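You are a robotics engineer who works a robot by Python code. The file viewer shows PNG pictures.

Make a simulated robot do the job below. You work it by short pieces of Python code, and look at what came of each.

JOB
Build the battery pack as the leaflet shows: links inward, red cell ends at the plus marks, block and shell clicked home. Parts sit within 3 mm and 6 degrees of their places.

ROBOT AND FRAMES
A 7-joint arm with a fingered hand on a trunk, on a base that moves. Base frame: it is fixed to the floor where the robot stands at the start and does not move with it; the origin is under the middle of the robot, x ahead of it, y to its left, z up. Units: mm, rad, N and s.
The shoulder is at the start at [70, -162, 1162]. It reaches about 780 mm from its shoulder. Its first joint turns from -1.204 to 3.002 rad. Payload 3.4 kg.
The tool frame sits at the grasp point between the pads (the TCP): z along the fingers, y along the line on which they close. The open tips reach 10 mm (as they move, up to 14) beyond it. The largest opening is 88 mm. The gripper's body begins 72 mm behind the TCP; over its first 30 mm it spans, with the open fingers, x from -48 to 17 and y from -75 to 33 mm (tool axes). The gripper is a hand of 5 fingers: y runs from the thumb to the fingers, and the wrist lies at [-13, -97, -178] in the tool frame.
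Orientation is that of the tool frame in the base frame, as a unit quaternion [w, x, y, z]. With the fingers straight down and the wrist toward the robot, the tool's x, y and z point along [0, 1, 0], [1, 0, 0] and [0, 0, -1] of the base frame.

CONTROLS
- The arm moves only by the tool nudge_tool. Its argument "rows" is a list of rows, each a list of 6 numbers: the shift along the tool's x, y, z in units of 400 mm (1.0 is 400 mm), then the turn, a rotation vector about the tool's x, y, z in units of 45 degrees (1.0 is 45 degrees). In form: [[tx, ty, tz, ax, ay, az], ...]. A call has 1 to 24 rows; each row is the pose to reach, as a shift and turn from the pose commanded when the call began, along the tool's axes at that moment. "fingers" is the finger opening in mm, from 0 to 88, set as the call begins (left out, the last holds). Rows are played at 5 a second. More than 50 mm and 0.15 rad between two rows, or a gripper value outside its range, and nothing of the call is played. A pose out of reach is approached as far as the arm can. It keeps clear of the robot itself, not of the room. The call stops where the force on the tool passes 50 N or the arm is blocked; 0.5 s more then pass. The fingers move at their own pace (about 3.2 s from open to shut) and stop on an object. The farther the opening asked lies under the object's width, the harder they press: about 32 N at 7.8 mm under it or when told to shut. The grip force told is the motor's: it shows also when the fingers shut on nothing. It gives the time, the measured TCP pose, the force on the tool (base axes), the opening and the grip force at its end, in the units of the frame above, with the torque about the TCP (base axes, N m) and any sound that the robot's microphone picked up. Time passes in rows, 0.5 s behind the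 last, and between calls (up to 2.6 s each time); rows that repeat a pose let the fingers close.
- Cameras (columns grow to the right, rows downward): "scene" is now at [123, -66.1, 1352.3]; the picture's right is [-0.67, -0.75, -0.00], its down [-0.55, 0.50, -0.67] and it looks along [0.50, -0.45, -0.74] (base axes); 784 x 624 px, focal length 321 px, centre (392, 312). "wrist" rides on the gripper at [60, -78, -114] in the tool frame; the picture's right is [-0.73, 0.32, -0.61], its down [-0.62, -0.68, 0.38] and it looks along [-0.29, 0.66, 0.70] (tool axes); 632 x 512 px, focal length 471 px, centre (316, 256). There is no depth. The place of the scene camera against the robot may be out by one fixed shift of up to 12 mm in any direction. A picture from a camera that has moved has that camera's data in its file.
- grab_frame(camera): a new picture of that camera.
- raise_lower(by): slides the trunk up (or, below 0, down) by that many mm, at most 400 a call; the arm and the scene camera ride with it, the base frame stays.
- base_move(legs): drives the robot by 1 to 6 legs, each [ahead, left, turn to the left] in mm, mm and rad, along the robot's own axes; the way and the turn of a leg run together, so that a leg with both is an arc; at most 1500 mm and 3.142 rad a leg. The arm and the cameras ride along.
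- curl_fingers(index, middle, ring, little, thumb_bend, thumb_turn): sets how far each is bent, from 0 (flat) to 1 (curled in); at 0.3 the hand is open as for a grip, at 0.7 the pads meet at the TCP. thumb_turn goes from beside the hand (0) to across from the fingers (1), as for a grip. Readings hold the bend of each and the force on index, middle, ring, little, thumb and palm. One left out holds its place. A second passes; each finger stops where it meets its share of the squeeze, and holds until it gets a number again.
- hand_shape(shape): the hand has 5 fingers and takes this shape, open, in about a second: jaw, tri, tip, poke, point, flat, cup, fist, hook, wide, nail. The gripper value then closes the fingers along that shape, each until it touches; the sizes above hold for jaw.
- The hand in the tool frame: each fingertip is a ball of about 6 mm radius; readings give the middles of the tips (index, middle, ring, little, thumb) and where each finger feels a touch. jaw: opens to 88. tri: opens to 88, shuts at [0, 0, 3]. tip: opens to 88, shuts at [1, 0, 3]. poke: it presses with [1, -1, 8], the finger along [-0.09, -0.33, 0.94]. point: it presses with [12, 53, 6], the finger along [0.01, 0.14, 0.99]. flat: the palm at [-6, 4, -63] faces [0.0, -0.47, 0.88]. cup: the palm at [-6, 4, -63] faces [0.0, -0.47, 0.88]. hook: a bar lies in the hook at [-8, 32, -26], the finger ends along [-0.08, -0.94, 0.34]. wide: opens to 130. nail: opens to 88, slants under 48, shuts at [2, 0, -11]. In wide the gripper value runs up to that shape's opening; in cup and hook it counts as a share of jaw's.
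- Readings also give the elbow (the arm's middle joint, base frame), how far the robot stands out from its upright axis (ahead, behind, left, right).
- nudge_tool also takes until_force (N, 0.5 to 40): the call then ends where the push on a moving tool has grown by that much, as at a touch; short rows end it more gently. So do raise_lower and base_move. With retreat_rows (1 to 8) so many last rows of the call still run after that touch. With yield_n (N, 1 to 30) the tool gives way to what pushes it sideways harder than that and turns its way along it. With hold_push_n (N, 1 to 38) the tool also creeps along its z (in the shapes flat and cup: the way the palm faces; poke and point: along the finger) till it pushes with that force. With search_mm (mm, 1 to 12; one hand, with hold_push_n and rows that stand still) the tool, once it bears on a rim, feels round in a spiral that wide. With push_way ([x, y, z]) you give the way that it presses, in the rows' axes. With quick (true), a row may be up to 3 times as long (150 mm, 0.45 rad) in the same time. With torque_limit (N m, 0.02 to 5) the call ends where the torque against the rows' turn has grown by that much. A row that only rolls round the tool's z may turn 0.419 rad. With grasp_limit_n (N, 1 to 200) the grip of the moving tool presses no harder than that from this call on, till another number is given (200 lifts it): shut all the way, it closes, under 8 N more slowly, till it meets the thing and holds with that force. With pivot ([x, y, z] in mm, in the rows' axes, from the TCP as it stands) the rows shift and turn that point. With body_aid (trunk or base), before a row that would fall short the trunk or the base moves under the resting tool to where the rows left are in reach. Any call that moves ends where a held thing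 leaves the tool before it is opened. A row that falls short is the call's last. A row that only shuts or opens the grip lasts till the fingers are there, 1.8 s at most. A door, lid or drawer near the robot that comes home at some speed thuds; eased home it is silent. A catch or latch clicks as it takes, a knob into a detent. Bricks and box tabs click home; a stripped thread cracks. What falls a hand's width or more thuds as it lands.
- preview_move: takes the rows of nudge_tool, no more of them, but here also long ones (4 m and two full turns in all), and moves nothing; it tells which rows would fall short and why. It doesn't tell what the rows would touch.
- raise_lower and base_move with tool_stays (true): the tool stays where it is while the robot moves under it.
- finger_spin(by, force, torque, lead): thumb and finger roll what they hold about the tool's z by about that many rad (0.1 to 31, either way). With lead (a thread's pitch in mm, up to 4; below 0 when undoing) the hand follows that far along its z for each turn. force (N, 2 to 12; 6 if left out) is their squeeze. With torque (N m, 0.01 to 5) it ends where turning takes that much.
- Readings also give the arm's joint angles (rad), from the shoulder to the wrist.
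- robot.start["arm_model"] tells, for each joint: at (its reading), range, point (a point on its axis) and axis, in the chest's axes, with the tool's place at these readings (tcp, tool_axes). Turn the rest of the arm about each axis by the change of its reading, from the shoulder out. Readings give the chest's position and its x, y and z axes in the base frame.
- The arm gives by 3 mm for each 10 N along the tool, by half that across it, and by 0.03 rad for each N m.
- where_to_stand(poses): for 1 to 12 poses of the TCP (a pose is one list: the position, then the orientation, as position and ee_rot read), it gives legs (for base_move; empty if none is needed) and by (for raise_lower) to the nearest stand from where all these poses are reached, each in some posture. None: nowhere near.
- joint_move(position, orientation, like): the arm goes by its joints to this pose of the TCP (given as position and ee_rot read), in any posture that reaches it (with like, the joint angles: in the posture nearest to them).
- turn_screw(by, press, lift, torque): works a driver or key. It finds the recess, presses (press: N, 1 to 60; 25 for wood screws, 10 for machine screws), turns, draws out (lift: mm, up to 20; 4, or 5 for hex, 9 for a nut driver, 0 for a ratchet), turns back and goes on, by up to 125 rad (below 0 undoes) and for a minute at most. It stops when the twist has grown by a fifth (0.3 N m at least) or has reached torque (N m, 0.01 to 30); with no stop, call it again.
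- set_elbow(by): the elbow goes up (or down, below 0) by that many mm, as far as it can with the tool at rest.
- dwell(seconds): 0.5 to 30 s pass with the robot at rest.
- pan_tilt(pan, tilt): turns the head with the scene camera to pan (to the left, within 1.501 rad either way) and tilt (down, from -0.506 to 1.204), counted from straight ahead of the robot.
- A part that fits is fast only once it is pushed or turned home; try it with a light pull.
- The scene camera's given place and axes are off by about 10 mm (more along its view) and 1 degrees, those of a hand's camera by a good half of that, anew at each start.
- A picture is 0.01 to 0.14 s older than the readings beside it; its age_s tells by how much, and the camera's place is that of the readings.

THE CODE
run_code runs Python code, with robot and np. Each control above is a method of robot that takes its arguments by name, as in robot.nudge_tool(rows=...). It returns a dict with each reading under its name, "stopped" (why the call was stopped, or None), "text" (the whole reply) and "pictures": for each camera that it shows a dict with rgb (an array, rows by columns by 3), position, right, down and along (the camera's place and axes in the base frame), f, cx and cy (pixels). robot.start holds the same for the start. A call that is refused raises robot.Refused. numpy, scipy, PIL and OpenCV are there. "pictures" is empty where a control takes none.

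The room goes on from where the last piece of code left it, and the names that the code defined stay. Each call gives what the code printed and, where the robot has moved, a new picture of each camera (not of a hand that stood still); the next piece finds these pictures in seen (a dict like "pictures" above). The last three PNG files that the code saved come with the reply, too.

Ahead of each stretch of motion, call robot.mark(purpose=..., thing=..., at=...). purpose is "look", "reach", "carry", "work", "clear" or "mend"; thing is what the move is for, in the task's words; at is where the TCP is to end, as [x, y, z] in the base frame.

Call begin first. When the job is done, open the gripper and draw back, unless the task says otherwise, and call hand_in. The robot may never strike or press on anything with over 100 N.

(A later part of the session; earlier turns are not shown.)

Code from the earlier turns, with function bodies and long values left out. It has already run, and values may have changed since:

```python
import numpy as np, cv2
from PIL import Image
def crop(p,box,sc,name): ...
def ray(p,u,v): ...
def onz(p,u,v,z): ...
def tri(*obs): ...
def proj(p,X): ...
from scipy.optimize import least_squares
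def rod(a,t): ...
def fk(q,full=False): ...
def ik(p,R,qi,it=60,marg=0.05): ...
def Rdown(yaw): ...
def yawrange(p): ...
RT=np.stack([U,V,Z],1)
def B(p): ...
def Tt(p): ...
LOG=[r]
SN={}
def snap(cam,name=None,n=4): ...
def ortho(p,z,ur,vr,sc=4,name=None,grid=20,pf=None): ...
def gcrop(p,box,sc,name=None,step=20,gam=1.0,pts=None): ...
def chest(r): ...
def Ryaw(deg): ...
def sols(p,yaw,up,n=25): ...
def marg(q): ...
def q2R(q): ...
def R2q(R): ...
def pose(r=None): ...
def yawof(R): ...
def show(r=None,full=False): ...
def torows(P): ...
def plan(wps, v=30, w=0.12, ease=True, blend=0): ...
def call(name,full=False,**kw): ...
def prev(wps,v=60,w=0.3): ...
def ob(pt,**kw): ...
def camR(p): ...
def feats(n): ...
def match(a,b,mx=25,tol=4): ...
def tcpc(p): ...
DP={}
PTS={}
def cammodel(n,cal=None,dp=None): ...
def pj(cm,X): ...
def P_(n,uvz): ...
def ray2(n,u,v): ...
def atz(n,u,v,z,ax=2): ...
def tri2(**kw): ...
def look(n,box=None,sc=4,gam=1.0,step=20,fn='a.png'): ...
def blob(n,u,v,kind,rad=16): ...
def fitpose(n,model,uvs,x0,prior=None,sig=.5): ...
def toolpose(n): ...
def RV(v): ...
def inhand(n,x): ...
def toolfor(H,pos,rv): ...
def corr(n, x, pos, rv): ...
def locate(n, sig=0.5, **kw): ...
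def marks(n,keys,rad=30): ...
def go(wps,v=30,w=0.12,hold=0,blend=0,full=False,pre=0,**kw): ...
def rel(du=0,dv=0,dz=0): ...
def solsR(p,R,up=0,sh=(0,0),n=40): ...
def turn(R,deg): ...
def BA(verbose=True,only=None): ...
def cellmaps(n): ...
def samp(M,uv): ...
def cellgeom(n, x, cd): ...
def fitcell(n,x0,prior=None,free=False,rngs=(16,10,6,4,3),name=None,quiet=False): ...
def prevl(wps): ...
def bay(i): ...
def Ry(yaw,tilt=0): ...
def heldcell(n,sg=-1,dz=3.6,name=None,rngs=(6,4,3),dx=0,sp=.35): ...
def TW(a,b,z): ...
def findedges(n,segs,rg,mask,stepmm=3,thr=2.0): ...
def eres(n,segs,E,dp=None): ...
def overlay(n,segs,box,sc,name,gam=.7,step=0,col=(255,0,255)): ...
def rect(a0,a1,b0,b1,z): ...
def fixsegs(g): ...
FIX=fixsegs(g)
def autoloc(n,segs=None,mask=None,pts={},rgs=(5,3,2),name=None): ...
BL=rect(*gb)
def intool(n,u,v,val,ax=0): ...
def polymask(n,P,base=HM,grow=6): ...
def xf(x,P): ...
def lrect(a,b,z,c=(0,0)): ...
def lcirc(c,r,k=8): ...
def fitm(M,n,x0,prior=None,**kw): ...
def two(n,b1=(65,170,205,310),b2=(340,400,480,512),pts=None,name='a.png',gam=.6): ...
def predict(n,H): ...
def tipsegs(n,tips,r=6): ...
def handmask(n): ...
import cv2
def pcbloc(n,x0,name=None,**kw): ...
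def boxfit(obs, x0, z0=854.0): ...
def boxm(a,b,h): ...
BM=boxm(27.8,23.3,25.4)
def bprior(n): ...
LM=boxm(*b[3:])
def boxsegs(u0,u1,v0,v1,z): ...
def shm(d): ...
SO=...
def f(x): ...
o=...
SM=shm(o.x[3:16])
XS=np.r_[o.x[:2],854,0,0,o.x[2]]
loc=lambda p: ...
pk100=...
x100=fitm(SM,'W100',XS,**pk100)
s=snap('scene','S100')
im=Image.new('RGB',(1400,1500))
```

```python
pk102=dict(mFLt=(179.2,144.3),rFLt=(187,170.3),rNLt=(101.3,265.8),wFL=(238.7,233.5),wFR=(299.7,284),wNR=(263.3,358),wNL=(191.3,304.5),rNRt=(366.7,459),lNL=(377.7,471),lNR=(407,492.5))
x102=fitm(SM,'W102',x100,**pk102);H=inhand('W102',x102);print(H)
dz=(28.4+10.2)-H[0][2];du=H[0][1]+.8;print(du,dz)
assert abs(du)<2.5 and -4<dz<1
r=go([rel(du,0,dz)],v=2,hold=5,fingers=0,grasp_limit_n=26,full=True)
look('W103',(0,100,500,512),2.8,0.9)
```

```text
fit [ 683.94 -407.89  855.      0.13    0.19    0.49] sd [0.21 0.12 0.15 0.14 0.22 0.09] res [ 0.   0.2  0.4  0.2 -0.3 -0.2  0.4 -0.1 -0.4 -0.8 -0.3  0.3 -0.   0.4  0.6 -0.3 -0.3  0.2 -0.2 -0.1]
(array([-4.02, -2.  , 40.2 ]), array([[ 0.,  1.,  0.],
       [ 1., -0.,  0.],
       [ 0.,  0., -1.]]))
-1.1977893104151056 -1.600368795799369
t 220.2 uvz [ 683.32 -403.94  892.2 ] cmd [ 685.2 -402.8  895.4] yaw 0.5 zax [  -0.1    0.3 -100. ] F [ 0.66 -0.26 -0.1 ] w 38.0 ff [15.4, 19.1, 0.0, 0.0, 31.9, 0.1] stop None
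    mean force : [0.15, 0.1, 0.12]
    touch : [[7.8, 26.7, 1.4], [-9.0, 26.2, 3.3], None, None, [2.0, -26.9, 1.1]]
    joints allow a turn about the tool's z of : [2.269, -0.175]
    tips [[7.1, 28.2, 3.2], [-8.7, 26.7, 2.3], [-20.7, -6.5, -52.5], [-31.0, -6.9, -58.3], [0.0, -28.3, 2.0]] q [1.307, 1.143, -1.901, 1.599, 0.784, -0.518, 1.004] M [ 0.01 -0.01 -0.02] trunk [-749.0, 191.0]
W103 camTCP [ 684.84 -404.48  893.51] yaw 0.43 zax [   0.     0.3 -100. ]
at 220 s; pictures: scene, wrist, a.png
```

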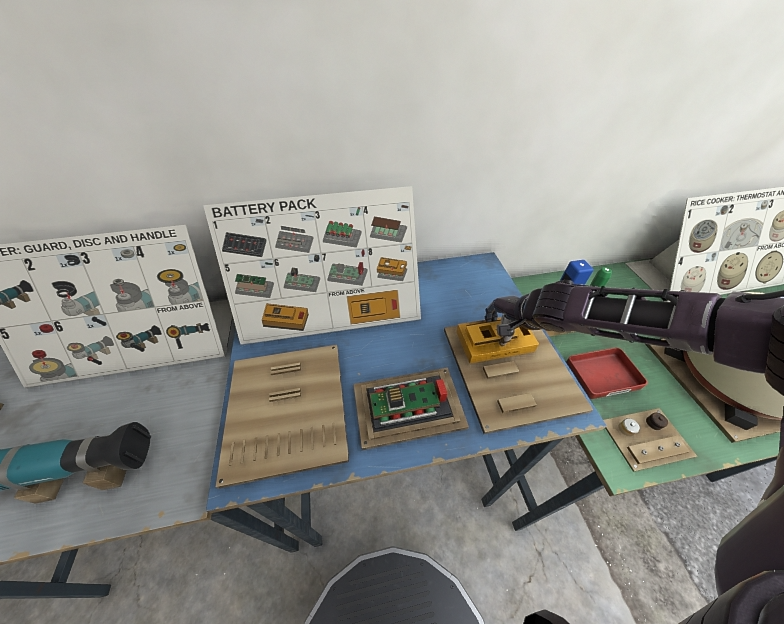

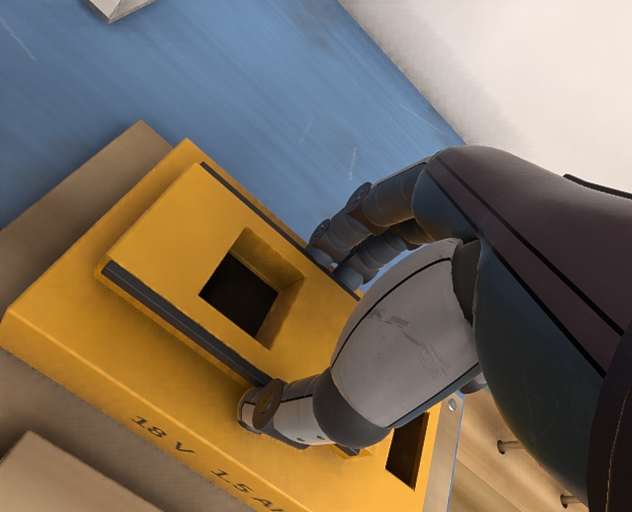

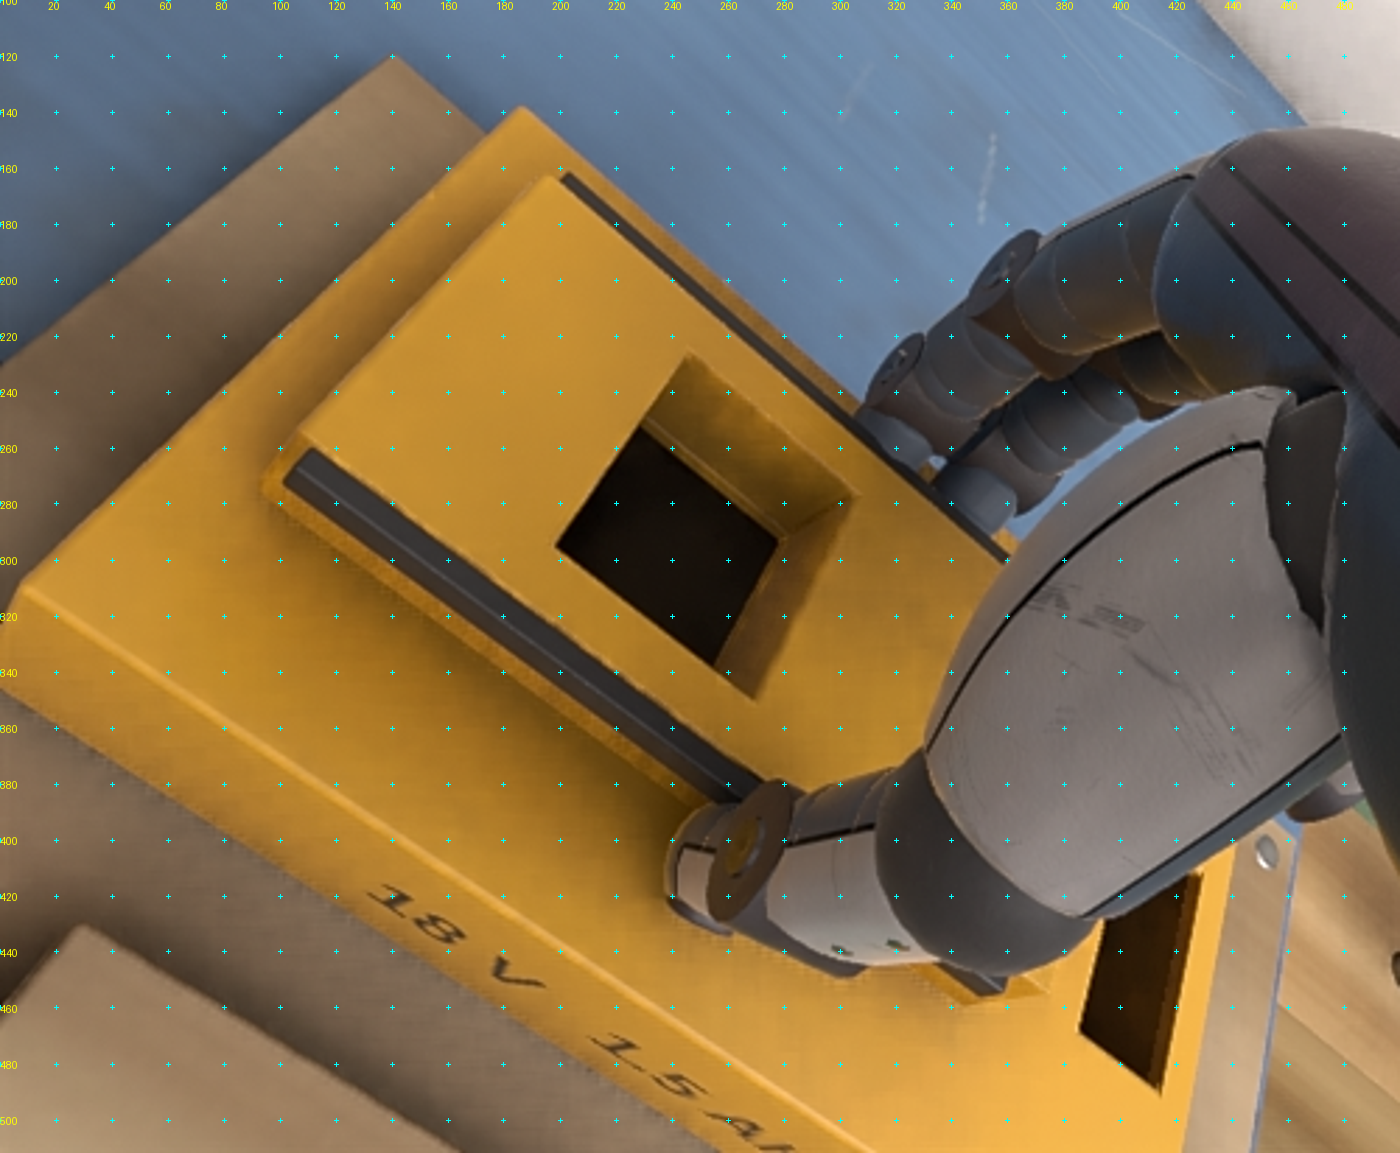

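```python
pk103=dict(mFLt=(186.3,137.2),rFLt=(195.5,161.7),rNLt=(106.5,253.5),mNLt=(8,307.5),wFL=(245.7,225.3),wFR=(306.7,276.7),wNR=(269.7,350.3),wNL=(197.5,295),rNRt=(373.5,454.7),lNL=(385,468),lNR=(414.5,490.5))
x103=fitm(SM,'W103',x102,**pk103);Hs=inhand('W103',x103);print(Hs)
m=polymask('W98',np.array([TW(a,b,881) for a,b in((25,61),(-25,61),(-25,-61),(25,-61))]),handmask('W98'))
cv2.fillPoly(m,[np.array([(0,140),(80,80),(155,145),(70,255),(0,220)],np.int32),np.array([(205,385),(245,318),(310,282),(340,310),(238,410)],np.int32)],1)
autoloc('W98',FIX,m)
gcrop(SN['W98'],(0,60,170,260),6,'a.png',10,.5);gcrop(SN['W99'],(60,290,260,512),6,'b.png',10,.5)
```

```text
fit [ 684.42 -408.43  856.81   -0.53   -0.07   -0.5 ] sd [0.17 0.1  0.13 0.13 0.21 0.07] res [ 1.1  0.2 -0.4 -0.1  0.8 -0.5 -0.5  1.5  0.5 -0.2 -0.3 -0.4 -0.7 -0.3 -0.2 -0.4  0.6 -0.6 -0.6  0.4 -0.2  0.3]
(array([-4.07, -0.46, 36.69]), array([[-0.02,  1.  ,  0.01],
       [ 1.  ,  0.02, -0.  ],
       [-0.  ,  0.01, -1.  ]]))
loc W98 [ 0.04 -0.12  1.04] [-0.04  0.01  0.06] inl 109 / 119 pts [] TCP [ 579.73 -245.09  896.14]
at 220 s; pictures: a.png, b.png
```

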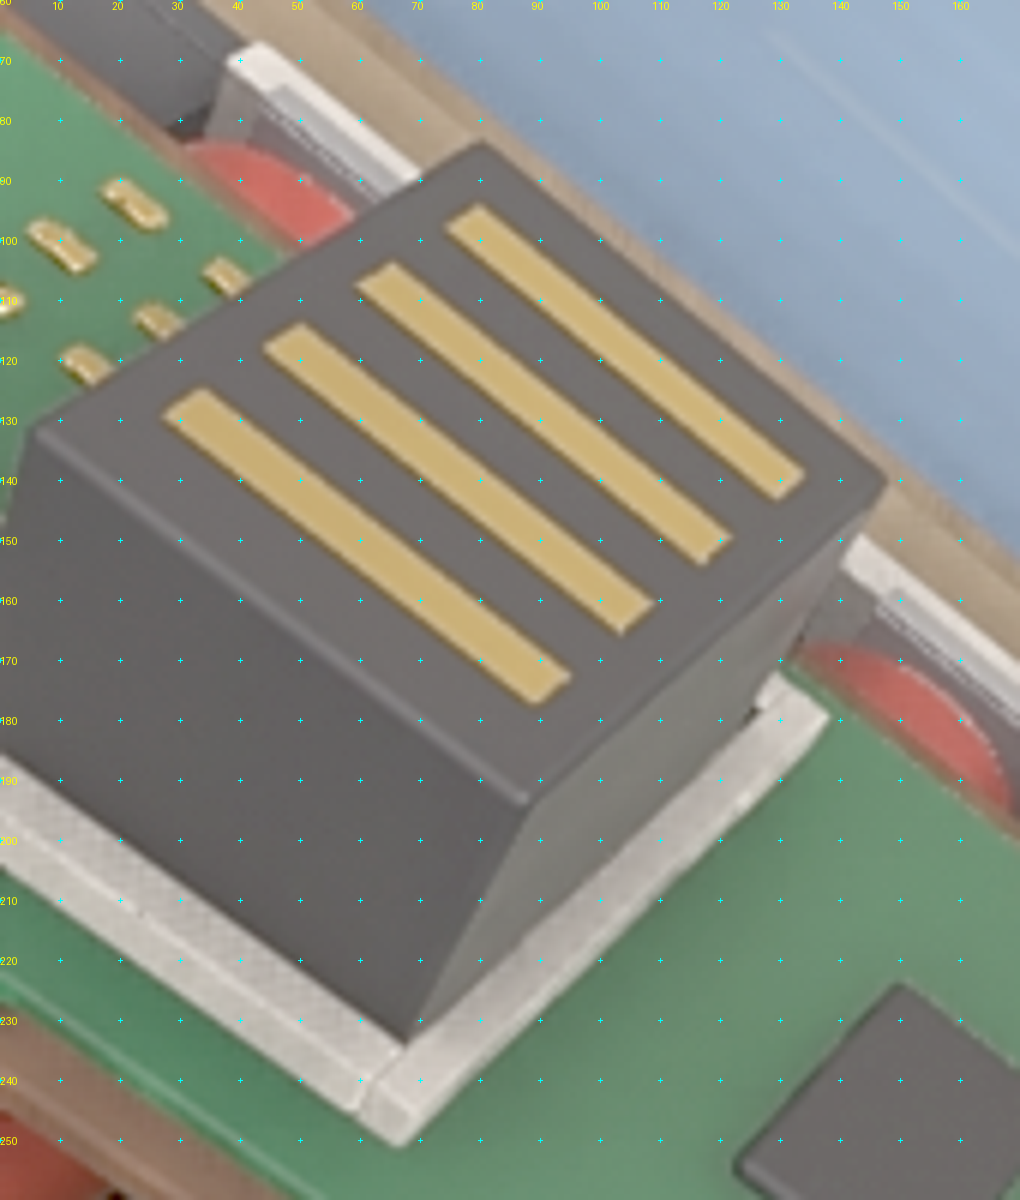

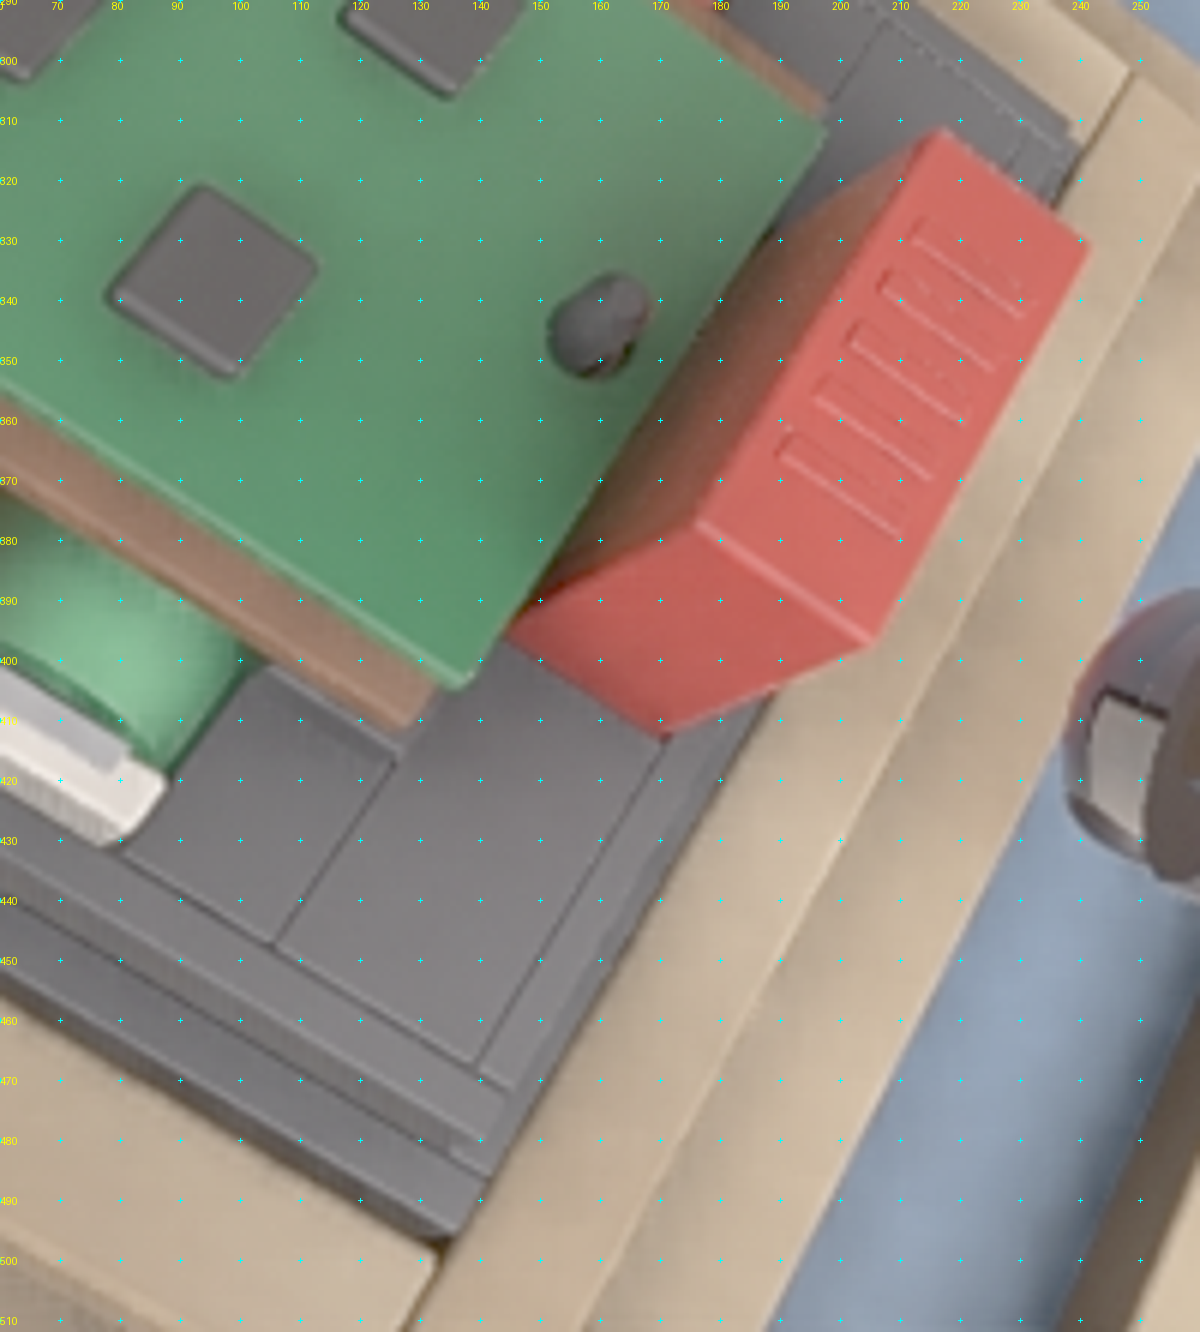

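```python
m=polymask('W99',np.array([TW(a,b,881) for a,b in((25,61),(-25,61),(-25,-61),(25,-61))]),handmask('W99'))
cv2.fillPoly(m,[np.array([(140,395),(212,305),(248,330),(205,405),(170,420)],np.int32)],1)
autoloc('W99',FIX,m)
xb=fitm(BM,'W98',[580,-158,881.5,0,0,0],prior=lambda x:x[3:5]/.5,FLt=(80.3,83),FRt=(148.3,140),NRt=(87.3,193.8),NLt=(4.7,131.5))
xl=fitm(LM,'W99',[580,-245,858,0,0,0],prior=lambda x:np.r_[x[3:5]/.3],FLt=(216.5,310.7),FRt=(242,330.3),NRt=(205.3,397.7),NLt=(175.7,377.3))
print(tri2(W99=(205.3,397.7),W98=(308.7,376)),tri2(W99=(175.7,377.3),W98=(278,353.3)),tri2(W99=(137.3,405),W98=(231.7,386)))
print('wall NR top',atz('W99',141,480,871.7),'flange',[atz('W99',133.5,493.5,z) for z in(864,865,866,867)],'wall foot',[atz('W99',135,483,z) for z in(864,865,866,867)])
print(PTS['wallFLout'])
gcrop(SN['W86'],(30,200,250,430),6,'a.png',10,.45)
```

```text
loc W99 [-0.21  1.53 -0.17] [0.01 0.   0.  ] inl 129 / 129 pts [] TCP [ 589.43 -260.26  931.22]
fit [ 578.85 -158.26  882.75   -0.18   -0.45   -0.32] sd [0.46 0.24 0.48 0.39 0.37 0.23] res [-0.3  0.3 -0.   0.   0.2  0.3  0.1 -0.5]
fit [ 578.24 -244.6   861.51    0.05   -0.04    0.21] sd [0.58 0.36 0.96 0.3  0.29 0.34] res [-0.3  0.1  0.2  0.1  0.3 -0.  -0.2 -0.2]
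(array([ 564.81, -251.79,  901.7 ]), {'W99': [0.0, 0.1], 'W98': [-0.0, -0.1]}) (array([ 565.1 , -239.35,  901.09]), {'W99': [0.0, 0.0], 'W98': [-0.0, -0.0]}) (array([ 557.1 , -237.39,  881.82]), {'W99': [0.0, 0.1], 'W98': [-0.0, -0.1]})
wall NR top [ 539.9 -255.1  871.7] flange [array([ 536.59, -257.37,  864.  ]), array([ 536.41, -257.09,  865.  ]), array([ 536.23, -256.81,  866.  ]), array([ 536.05, -256.52,  867.  ])] wall foot [array([ 539.67, -255.88,  864.  ]), array([ 539.48, -255.6 ,  865.  ]), array([ 539.28, -255.33,  866.  ]), array([ 539.08, -255.05,  867.  ])]
[ 620.39 -113.39  871.6 ]
at 220 s; pictures: a.png
```

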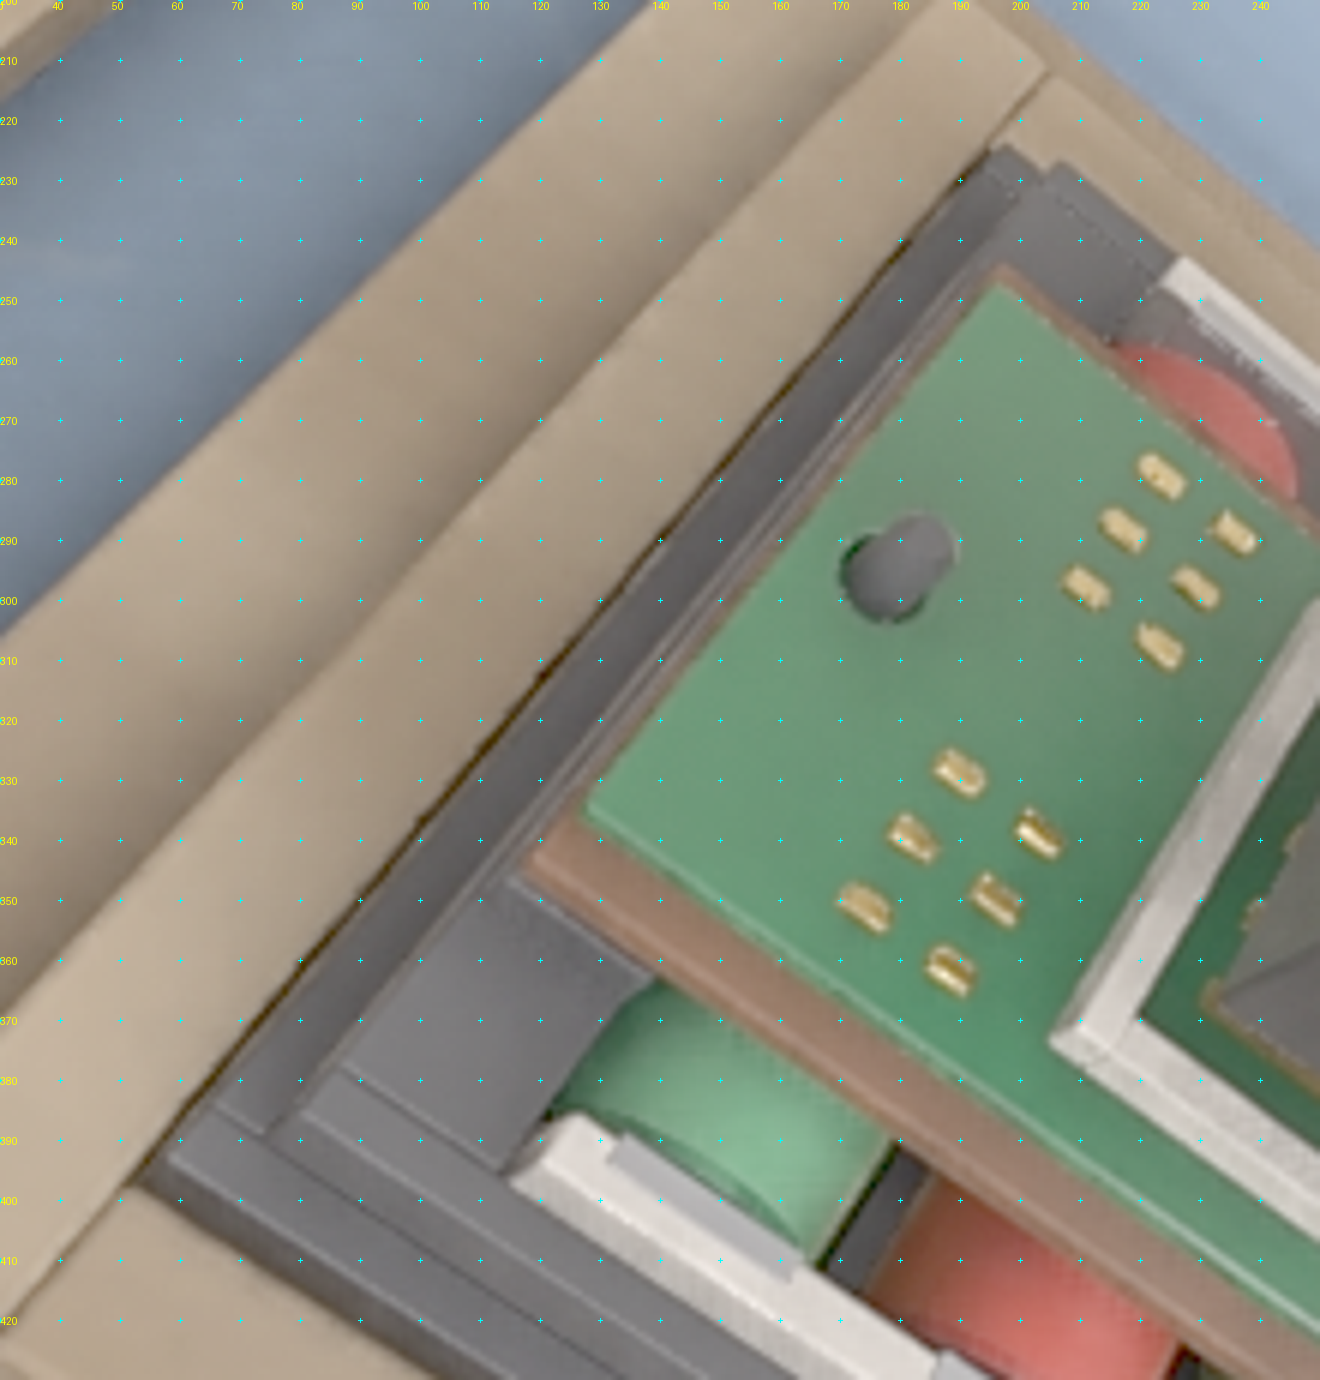

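```python
print('wall NL top',atz('W86',80,385.3,871.7),'FL top',atz('W86',206.3,226.3,871.7))
for z in(864,865,866,867):print(z,'foot',atz('W86',74,389,z),'flNL',atz('W86',57.5,392.3,z),'flFL',atz('W86',197.3,223.3,z))
w=corr('W103',x103,[580.0,-184.2,914],[0,0,-.4]);print(w[0])
wp=[rel(0,0,30),(np.array([655,-345,955]),w[1]),(w[0]+[6,-16,5],w[1]),w]
prev(wp)
```

```text
wall NL top [ 541.09 -113.05  871.7 ] FL top [ 620.99 -113.38  871.7 ]
864 foot [ 541.4  -112.81  864.  ] flNL [ 537.99 -109.45  864.  ] flFL [ 625.13 -110.07  864.  ]
865 foot [ 541.12 -112.74  865.  ] flNL [ 537.73 -109.4   865.  ] flFL [ 624.35 -110.02  865.  ]
866 foot [ 540.84 -112.68  866.  ] flNL [ 537.47 -109.36  866.  ] flFL [ 623.58 -109.97  866.  ]
867 foot [ 540.57 -112.62  867.  ] flNL [ 537.22 -109.32  867.  ] flFL [ 622.81 -109.93  867.  ]
[ 580.82 -178.91  952.63]
5 every row is in reach
fingertips at the last pose, as now bent (base frame): [[487.0, -401.0, 948.0], [480.0, -415.0, 947.0], [444.0, -414.0, 1004.0], [440.0, -423.0, 1009.0], [432.0, -385.0, 948.0]]
at 220 s; pictures: scene, wrist
```

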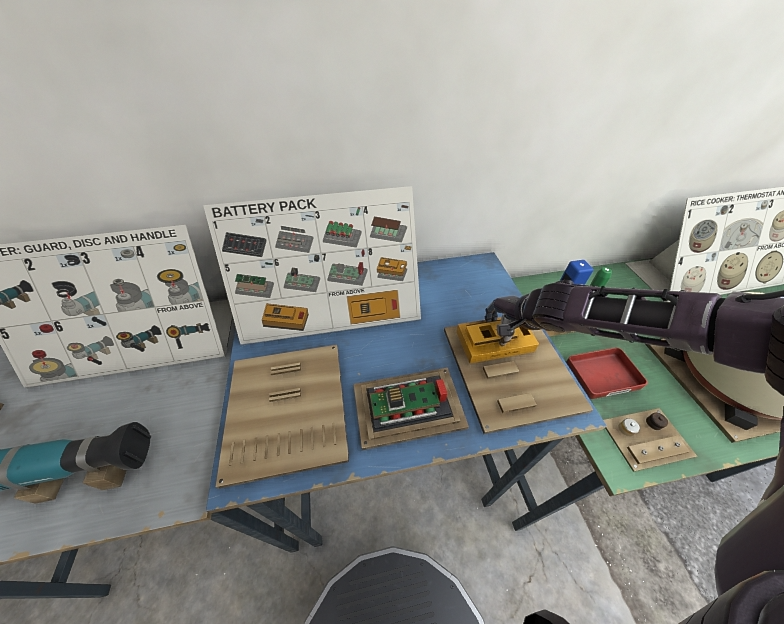

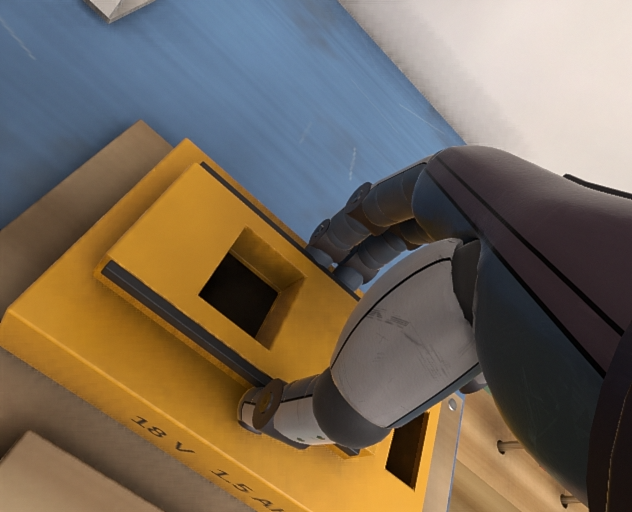

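```python
robot.mark(purpose='carry',thing='yellow shell',at=B([580.8,-179,904]).tolist())
wp=[rel(0,0,30),(np.array([665,-360,960]),w[1]),(w[0]+[6,-16,7],w[1]),w]
r=go(wp,v=22,blend=.8,full=True)
look('W104',(0,100,500,512),2.8,0.8)
```

```text
t 223.7 uvz [ 578.69 -178.49  952.9 ] cmd [ 580.82 -178.91  952.63] yaw 0.3 zax [   0.4    0.9 -100. ] F [ 0.01  0.22 -0.5 ] w 37.5 ff [16.2, 20.5, 0.0, 0.0, 31.4, 0.0] stop None
    touch : [[7.6, 26.3, 0.9], [-8.2, 25.7, 2.7], None, None, [1.2, -27.3, 0.9]]
    joints allow a turn about the tool's z of : [1.222, -1.047]
    tips [[8.3, 26.3, 2.9], [-7.1, 26.8, 3.4], [-21.6, -4.5, -54.6], [-30.4, -5.5, -59.0], [-0.4, -29.0, 2.4]] q [1.344, 0.855, -1.89, 2.335, 0.449, -1.37, 1.716] M [-0.05 -0.    0.  ] trunk [-749.0, 191.0]
W104 camTCP [ 578.64 -180.7   952.98] yaw 0.38 zax [   0.4    1.2 -100. ]
at 224 s; pictures: scene, wrist, a.png
```

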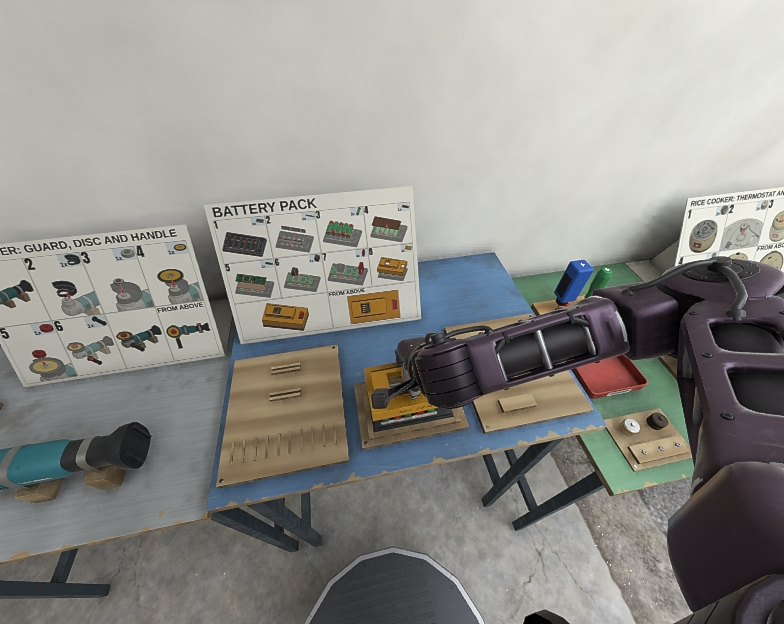

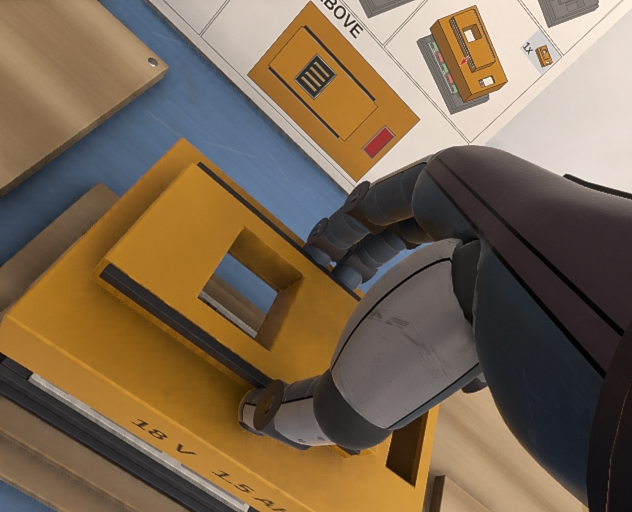

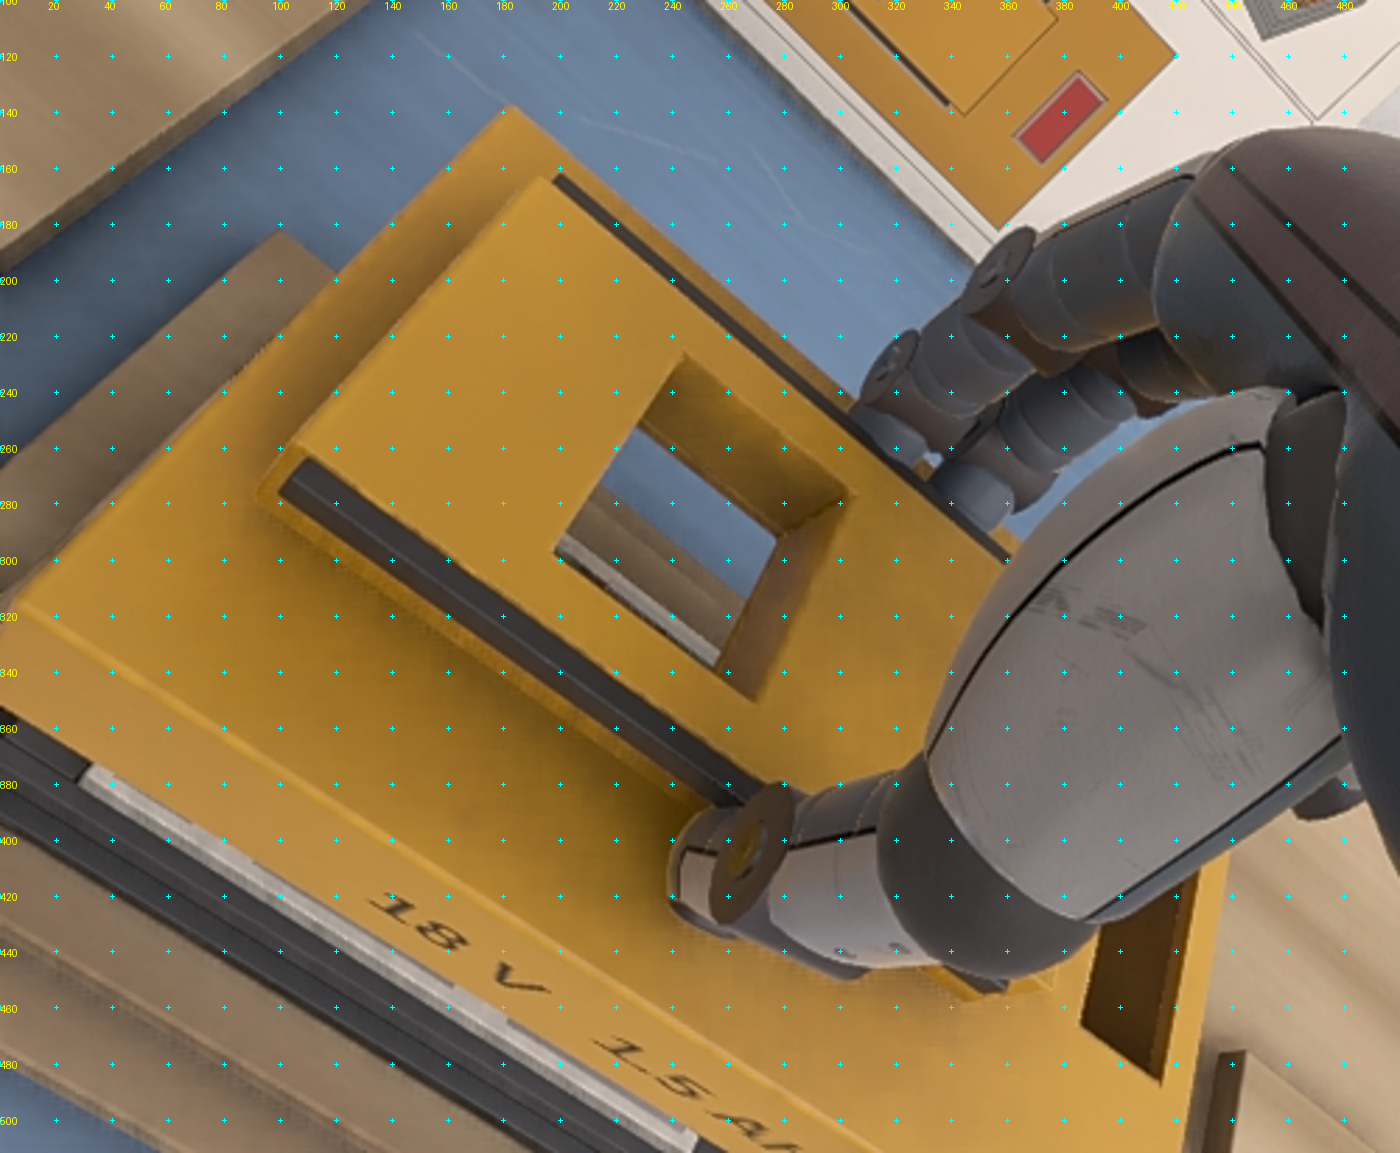

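```python
SE=[('mFLt','mFRt'),('mFLt','mNLt'),('mNLb','mNRb'),('mNRt','mFRt'),('wNL','wNR'),('wNL','wFL'),('lNL','lNR'),('lNL','lFL'),('lNR','lFR')]
ssegs=lambda x:[tuple(xf(x,np.array([SM[a],SM[b]]))) for a,b in SE]
def shellmask(n,x):
    m=handmask(n);uv=P_(n,xf(x,np.array([SM[k] for k in SM if k[0] in 'mr'])))
    m2=np.zeros_like(m);cv2.fillConvexPoly(m2,cv2.convexHull(uv.astype(np.int32)),1)
    return m|cv2.dilate(m2,np.ones((11,11),np.uint8))
def shellfit(n,x,pk={}):
    for rg in(4,2):
        E=findedges(n,ssegs(x),rg,handmask(n),thr=3)
        f=lambda y:np.r_[eres(n,ssegs(y),E),(P_(n,xf(y,np.array([SM[k] for k in pk]).reshape(-1,3)))-np.array(list(pk.values())).reshape(-1,2)).ravel()]
        o=least_squares(f,x,loss='cauchy',f_scale=.8);x=o.x
    print('shell',x,'inl',(abs(o.fun)<.7).sum(),len(o.fun));print(' NLb,NRb,NLt,FLt',xf(x,np.array([SM[k] for k in('mNLb','mNRb','mNLt','mFLt')])).round(1).tolist());return x
pk104=dict(mFLt=(182.8,137),rFLt=(192.7,162.3),rNLt=(105,257),mNLt=(6,312.5),wFL=(244,225.3),wFR=(305.7,276.3),wNR=(269.7,350.7),wNL=(197.5,297),rNRt=(375,452.7),lNL=(385.5,465.7),lNR=(414.8,487.7))
x104=fitm(SM,'W104',predict('W104',Hs),**pk104)
autoloc('W104',FIX+BL,shellmask('W104',x104),name='a.png')
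x104=fitm(SM,'W104',x104,**pk104);x104=shellfit('W104',x104,pk104);Hs=inhand('W104',x104);print(Hs)
overlay('W104',ssegs(x104),(0,100,500,512),2.8,'b.png')
```

```text
fit [ 578.25 -184.05  916.28    0.17   -0.1     0.49] sd [0.18 0.1  0.13 0.13 0.21 0.07] res [ 0.8  0.2 -0.5 -0.3  0.8 -0.9 -0.2  1.4  0.5  0.1 -0.4 -0.4 -0.3  0.  -0.6 -0.6  0.2 -0.1 -0.5  0.4  0.  -0. ]
loc W104 [ 0.24 -0.4   0.3 ] [-0.   -0.01  0.02] inl 110 / 115 pts [] TCP [ 578.89 -181.1   953.28]
fit [ 578.5  -184.46  916.58    0.17   -0.11    0.51] sd [0.18 0.1  0.13 0.13 0.21 0.07] res [ 0.8  0.2 -0.5 -0.3  0.8 -0.9 -0.2  1.4  0.5  0.1 -0.4 -0.4 -0.3  0.  -0.6 -0.6  0.2 -0.1 -0.5  0.4  0.  -0. ]
shell [ 577.16 -184.01  917.3     0.62    0.94    0.42] inl 90 122
 NLb,NRb,NLt,FLt [[533.3, -109.9, 918.8], [534.4, -258.8, 917.2], [533.8, -110.2, 947.2], [620.4, -109.5, 945.8]]
(array([-3.32, -1.88, 35.93]), array([[ 0.  ,  1.  ,  0.  ],
       [ 1.  , -0.  ,  0.02],
       [ 0.02,  0.  , -1.  ]]))
at 224 s; pictures: a.png, b.png
```

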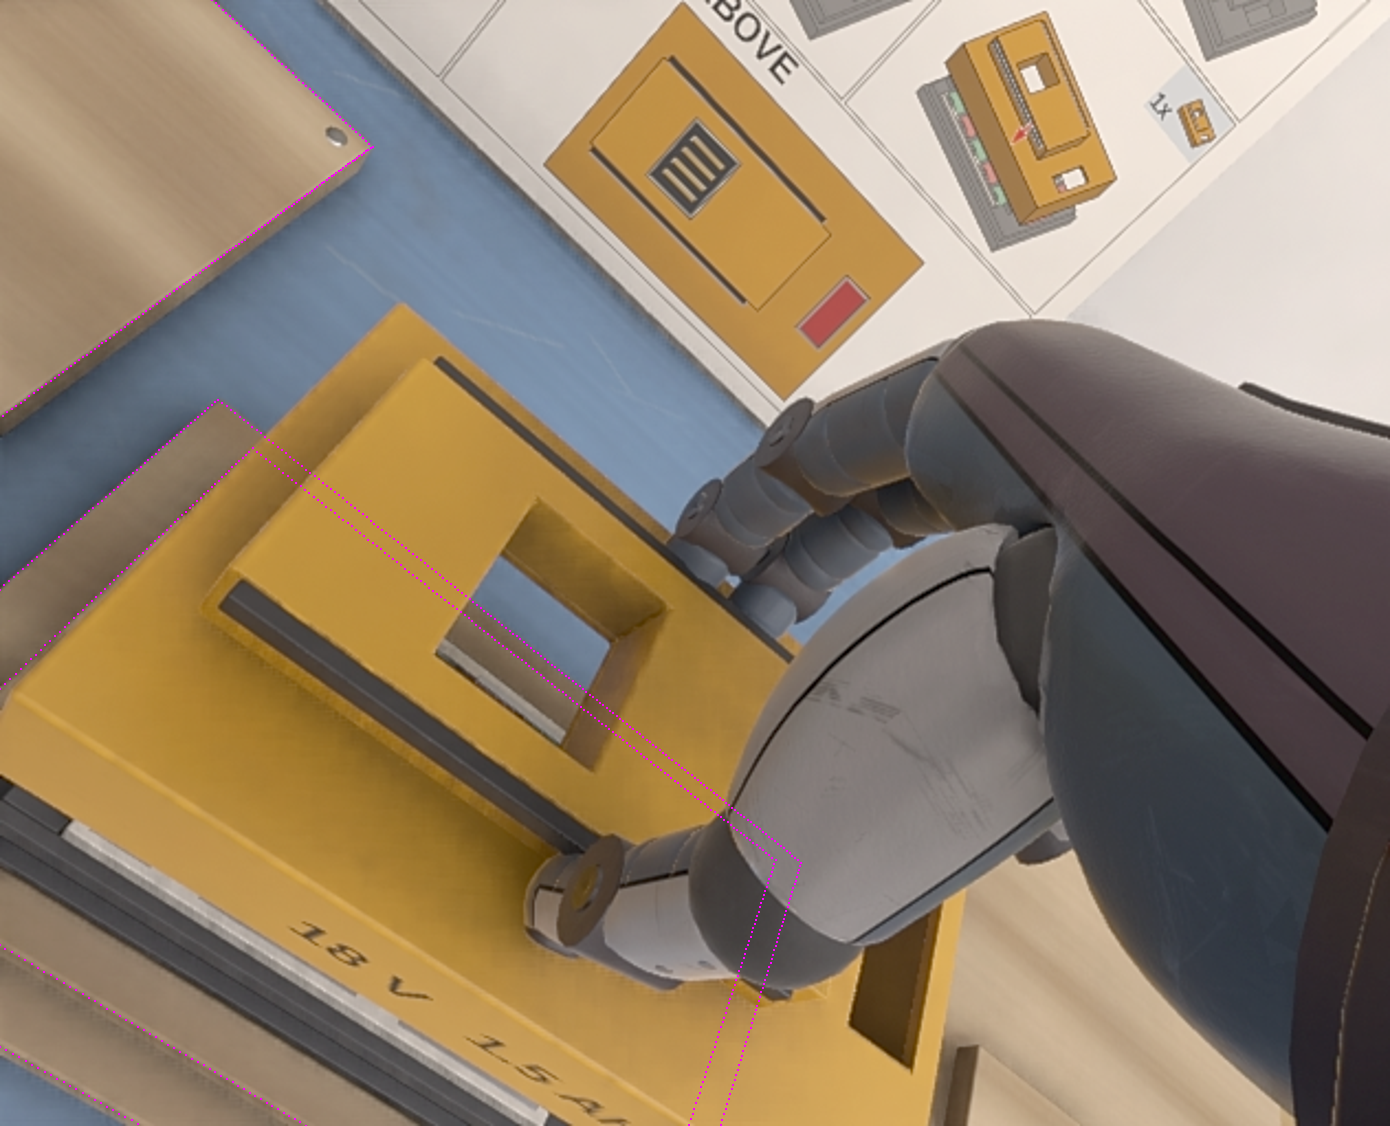

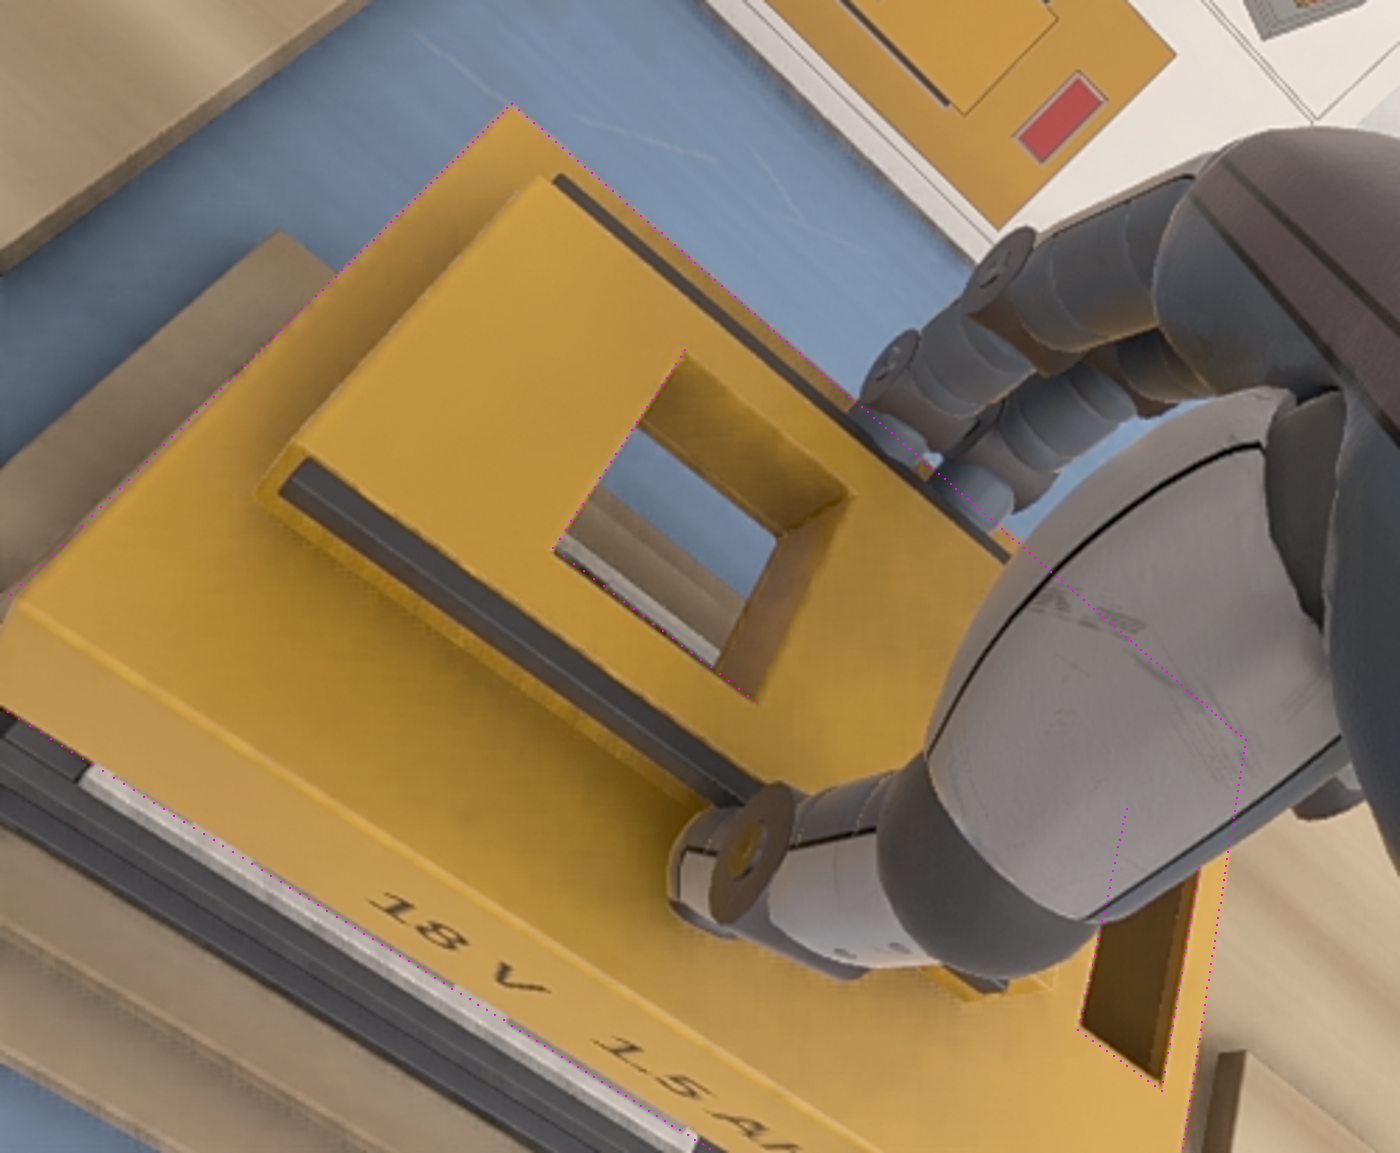

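```python
SE=[('mFLt','mFRt'),('mFLt','mNLt'),('mNLb','mNRb'),('mNRt','mFRt'),('wNL','wNR'),('wNL','wFL'),('lNL','lNR'),('lNL','lFL'),('lNR','lFR'),('wNR','wFR'),('wFL','wFR'),('mNLb','mFLb'),('mNLb','mNLt'),('mNRb','mNRt')]
use={'W73':[0,2,11,13],'W74':[0,2,11],'W84':[0,2,3,4,6,7,8,9],'W85':[0,2,3,4,6,7,8],'W93':[1,2,4,5,9,10,12],'W94':[1,2,4,5,9,10,12],'W100':[0,1,2,3,4,5,6,7,8,9,10],'W102':[0,1,2,3,4,5,6,7,8,9,10],'W99':[2,13]}
SO['W100']=pk100;SO['W102']=pk102
d0=o.x[3:16].copy() if len(o.x)>20 else None
ns=list(use);second={'W100','W102'}
def sg(M,X,n): return [tuple(xf(X,np.array([M[SE[i][0]],M[SE[i][1]]]))) for i in use[n]]
pose=lambda x,n:np.r_[x[3:5],854,0,0,x[5]] if n in second else np.r_[x[:2],854,0,0,x[2]]
x=np.r_[XS[[0,1,5]],684.8,-407.7,.55,d0,np.concatenate([DP.get(n,np.zeros(6)) for n in ns])]
for rg in(5,3,2):
    M=shm(x[6:19])
    EE={n:findedges(n,sg(M,pose(x,n),n),rg,handmask(n),thr=3) for n in ns}
    def f(x):
        M=shm(x[6:19]);e=[]
        for i,n in enumerate(ns):
            d=x[19+6*i:25+6*i];X=pose(x,n)
            e.append(eres(n,sg(M,X,n),EE[n],d)/.6)
            if n in SO:
                ks=[k for k in SO[n] if k[0]!='m']
                e.append(((pj(cammodel(n,dp=d),xf(X,np.array([M[k] for k in ks]))@RT.T)-np.array([SO[n][k] for k in ks]))/.6).ravel())
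            e.append(np.repeat(np.r_[d[:3]/1,d[3:]/.0015],4)/2)
        return np.concatenate(e)
    o2=least_squares(f,x,x_scale=np.r_[np.ones(19),np.tile([1,1,1,.002,.002,.002],len(ns))],loss='cauchy',f_scale=max(1.2,rg/1.5));x=o2.x
    for i,n in enumerate(ns):DP[n]=x[19+6*i:25+6*i]
    print(x[:19],(abs(o2.fun)<1).mean())
SM=shm(x[6:19]);SE=SE[:11]
for n,pk in(('W100',pk100),('W102',pk102),('W104',pk104)):
    xx=shellfit(n,x104 if n=='W104' else pose(x,n),{k:v for k,v in pk.items() if k[0]!='m'})
x104=xx;Hs=inhand('W104',x104);print(Hs[0])
```

```text
[ 703.19 -432.23   -0.25  684.99 -407.82    0.45   43.4    74.79   28.58   22.81   65.77  -35.37   43.55   16.07   39.85   12.99   16.52  -53.47  -69.28] 0.8814589665653495
[ 703.06 -431.92   -0.27  684.62 -407.63    0.41   43.2    74.52   28.49   22.66   65.53  -35.22   43.48   15.92   39.72   12.84   16.37  -53.32  -69.07] 0.9318885448916409
[ 703.07 -431.91   -0.29  684.56 -407.6     0.4    43.18   74.49   28.48   22.65   65.5   -35.19   43.5    15.91   39.71   12.81   16.35  -53.29  -69.02] 0.9296794208893485
shell [ 684.56 -407.59  853.99    0.05   -0.01    0.43] inl 99 104
 NLb,NRb,NLt,FLt [[640.8, -333.4, 854.0], [641.9, -482.4, 853.9], [640.8, -333.4, 882.5], [727.2, -332.8, 882.5]]
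shell [ 684.56 -407.62  853.98   -0.07    0.01    0.36] inl 118 122
 NLb,NRb,NLt,FLt [[640.9, -333.4, 853.9], [641.9, -482.4, 854.1], [640.9, -333.4, 882.4], [727.3, -332.8, 882.4]]
shell [ 577.08 -184.01  917.23    0.38    0.52    0.17] inl 97 111
 NLb,NRb,NLt,FLt [[533.7, -109.6, 918.1], [534.1, -258.6, 917.1], [533.9, -109.8, 946.6], [620.3, -109.6, 945.8]]
[-3.33 -1.96 36.01]
at 224 s; pictures: none, as the robot has not moved
```

```python
w=corr('W104',x104,[580.0,-184.2,908],[0,0,-.4])
r=go([w,(w[0]+[0,0,-22],w[1])],v=8,full=True)
look('W105')
x105=predict('W105',Hs);autoloc('W105',FIX+BL,shellmask('W105',x105));x105=shellfit('W105',predict('W105',Hs));print(predict('W105',Hs))
overlay('W105',ssegs(x105)+FIX,(0,100,500,512),2.8,'a.png',gam=.6)
```

```text
Traceback (most recent call last):
  File "code159", line 2, in <module>
    r=go([w,(w[0]+[0,0,-22],w[1])],v=8,full=True)
  File "code27", line 20, in go
    r['cmd']=(CMD[0].copy(),CMD[1].copy());LOG.append(r);show(r,full);return r
                                                         ~~~~^^^^^^^^
  File "code9", line 9, in show
    r=r or LOG[-1];p,R=pose(r)
                       ~~~~^^^
TypeError: <lambda>() missing 1 required positional argument: 'n'
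at 225 s; pictures: scene, wrist
```

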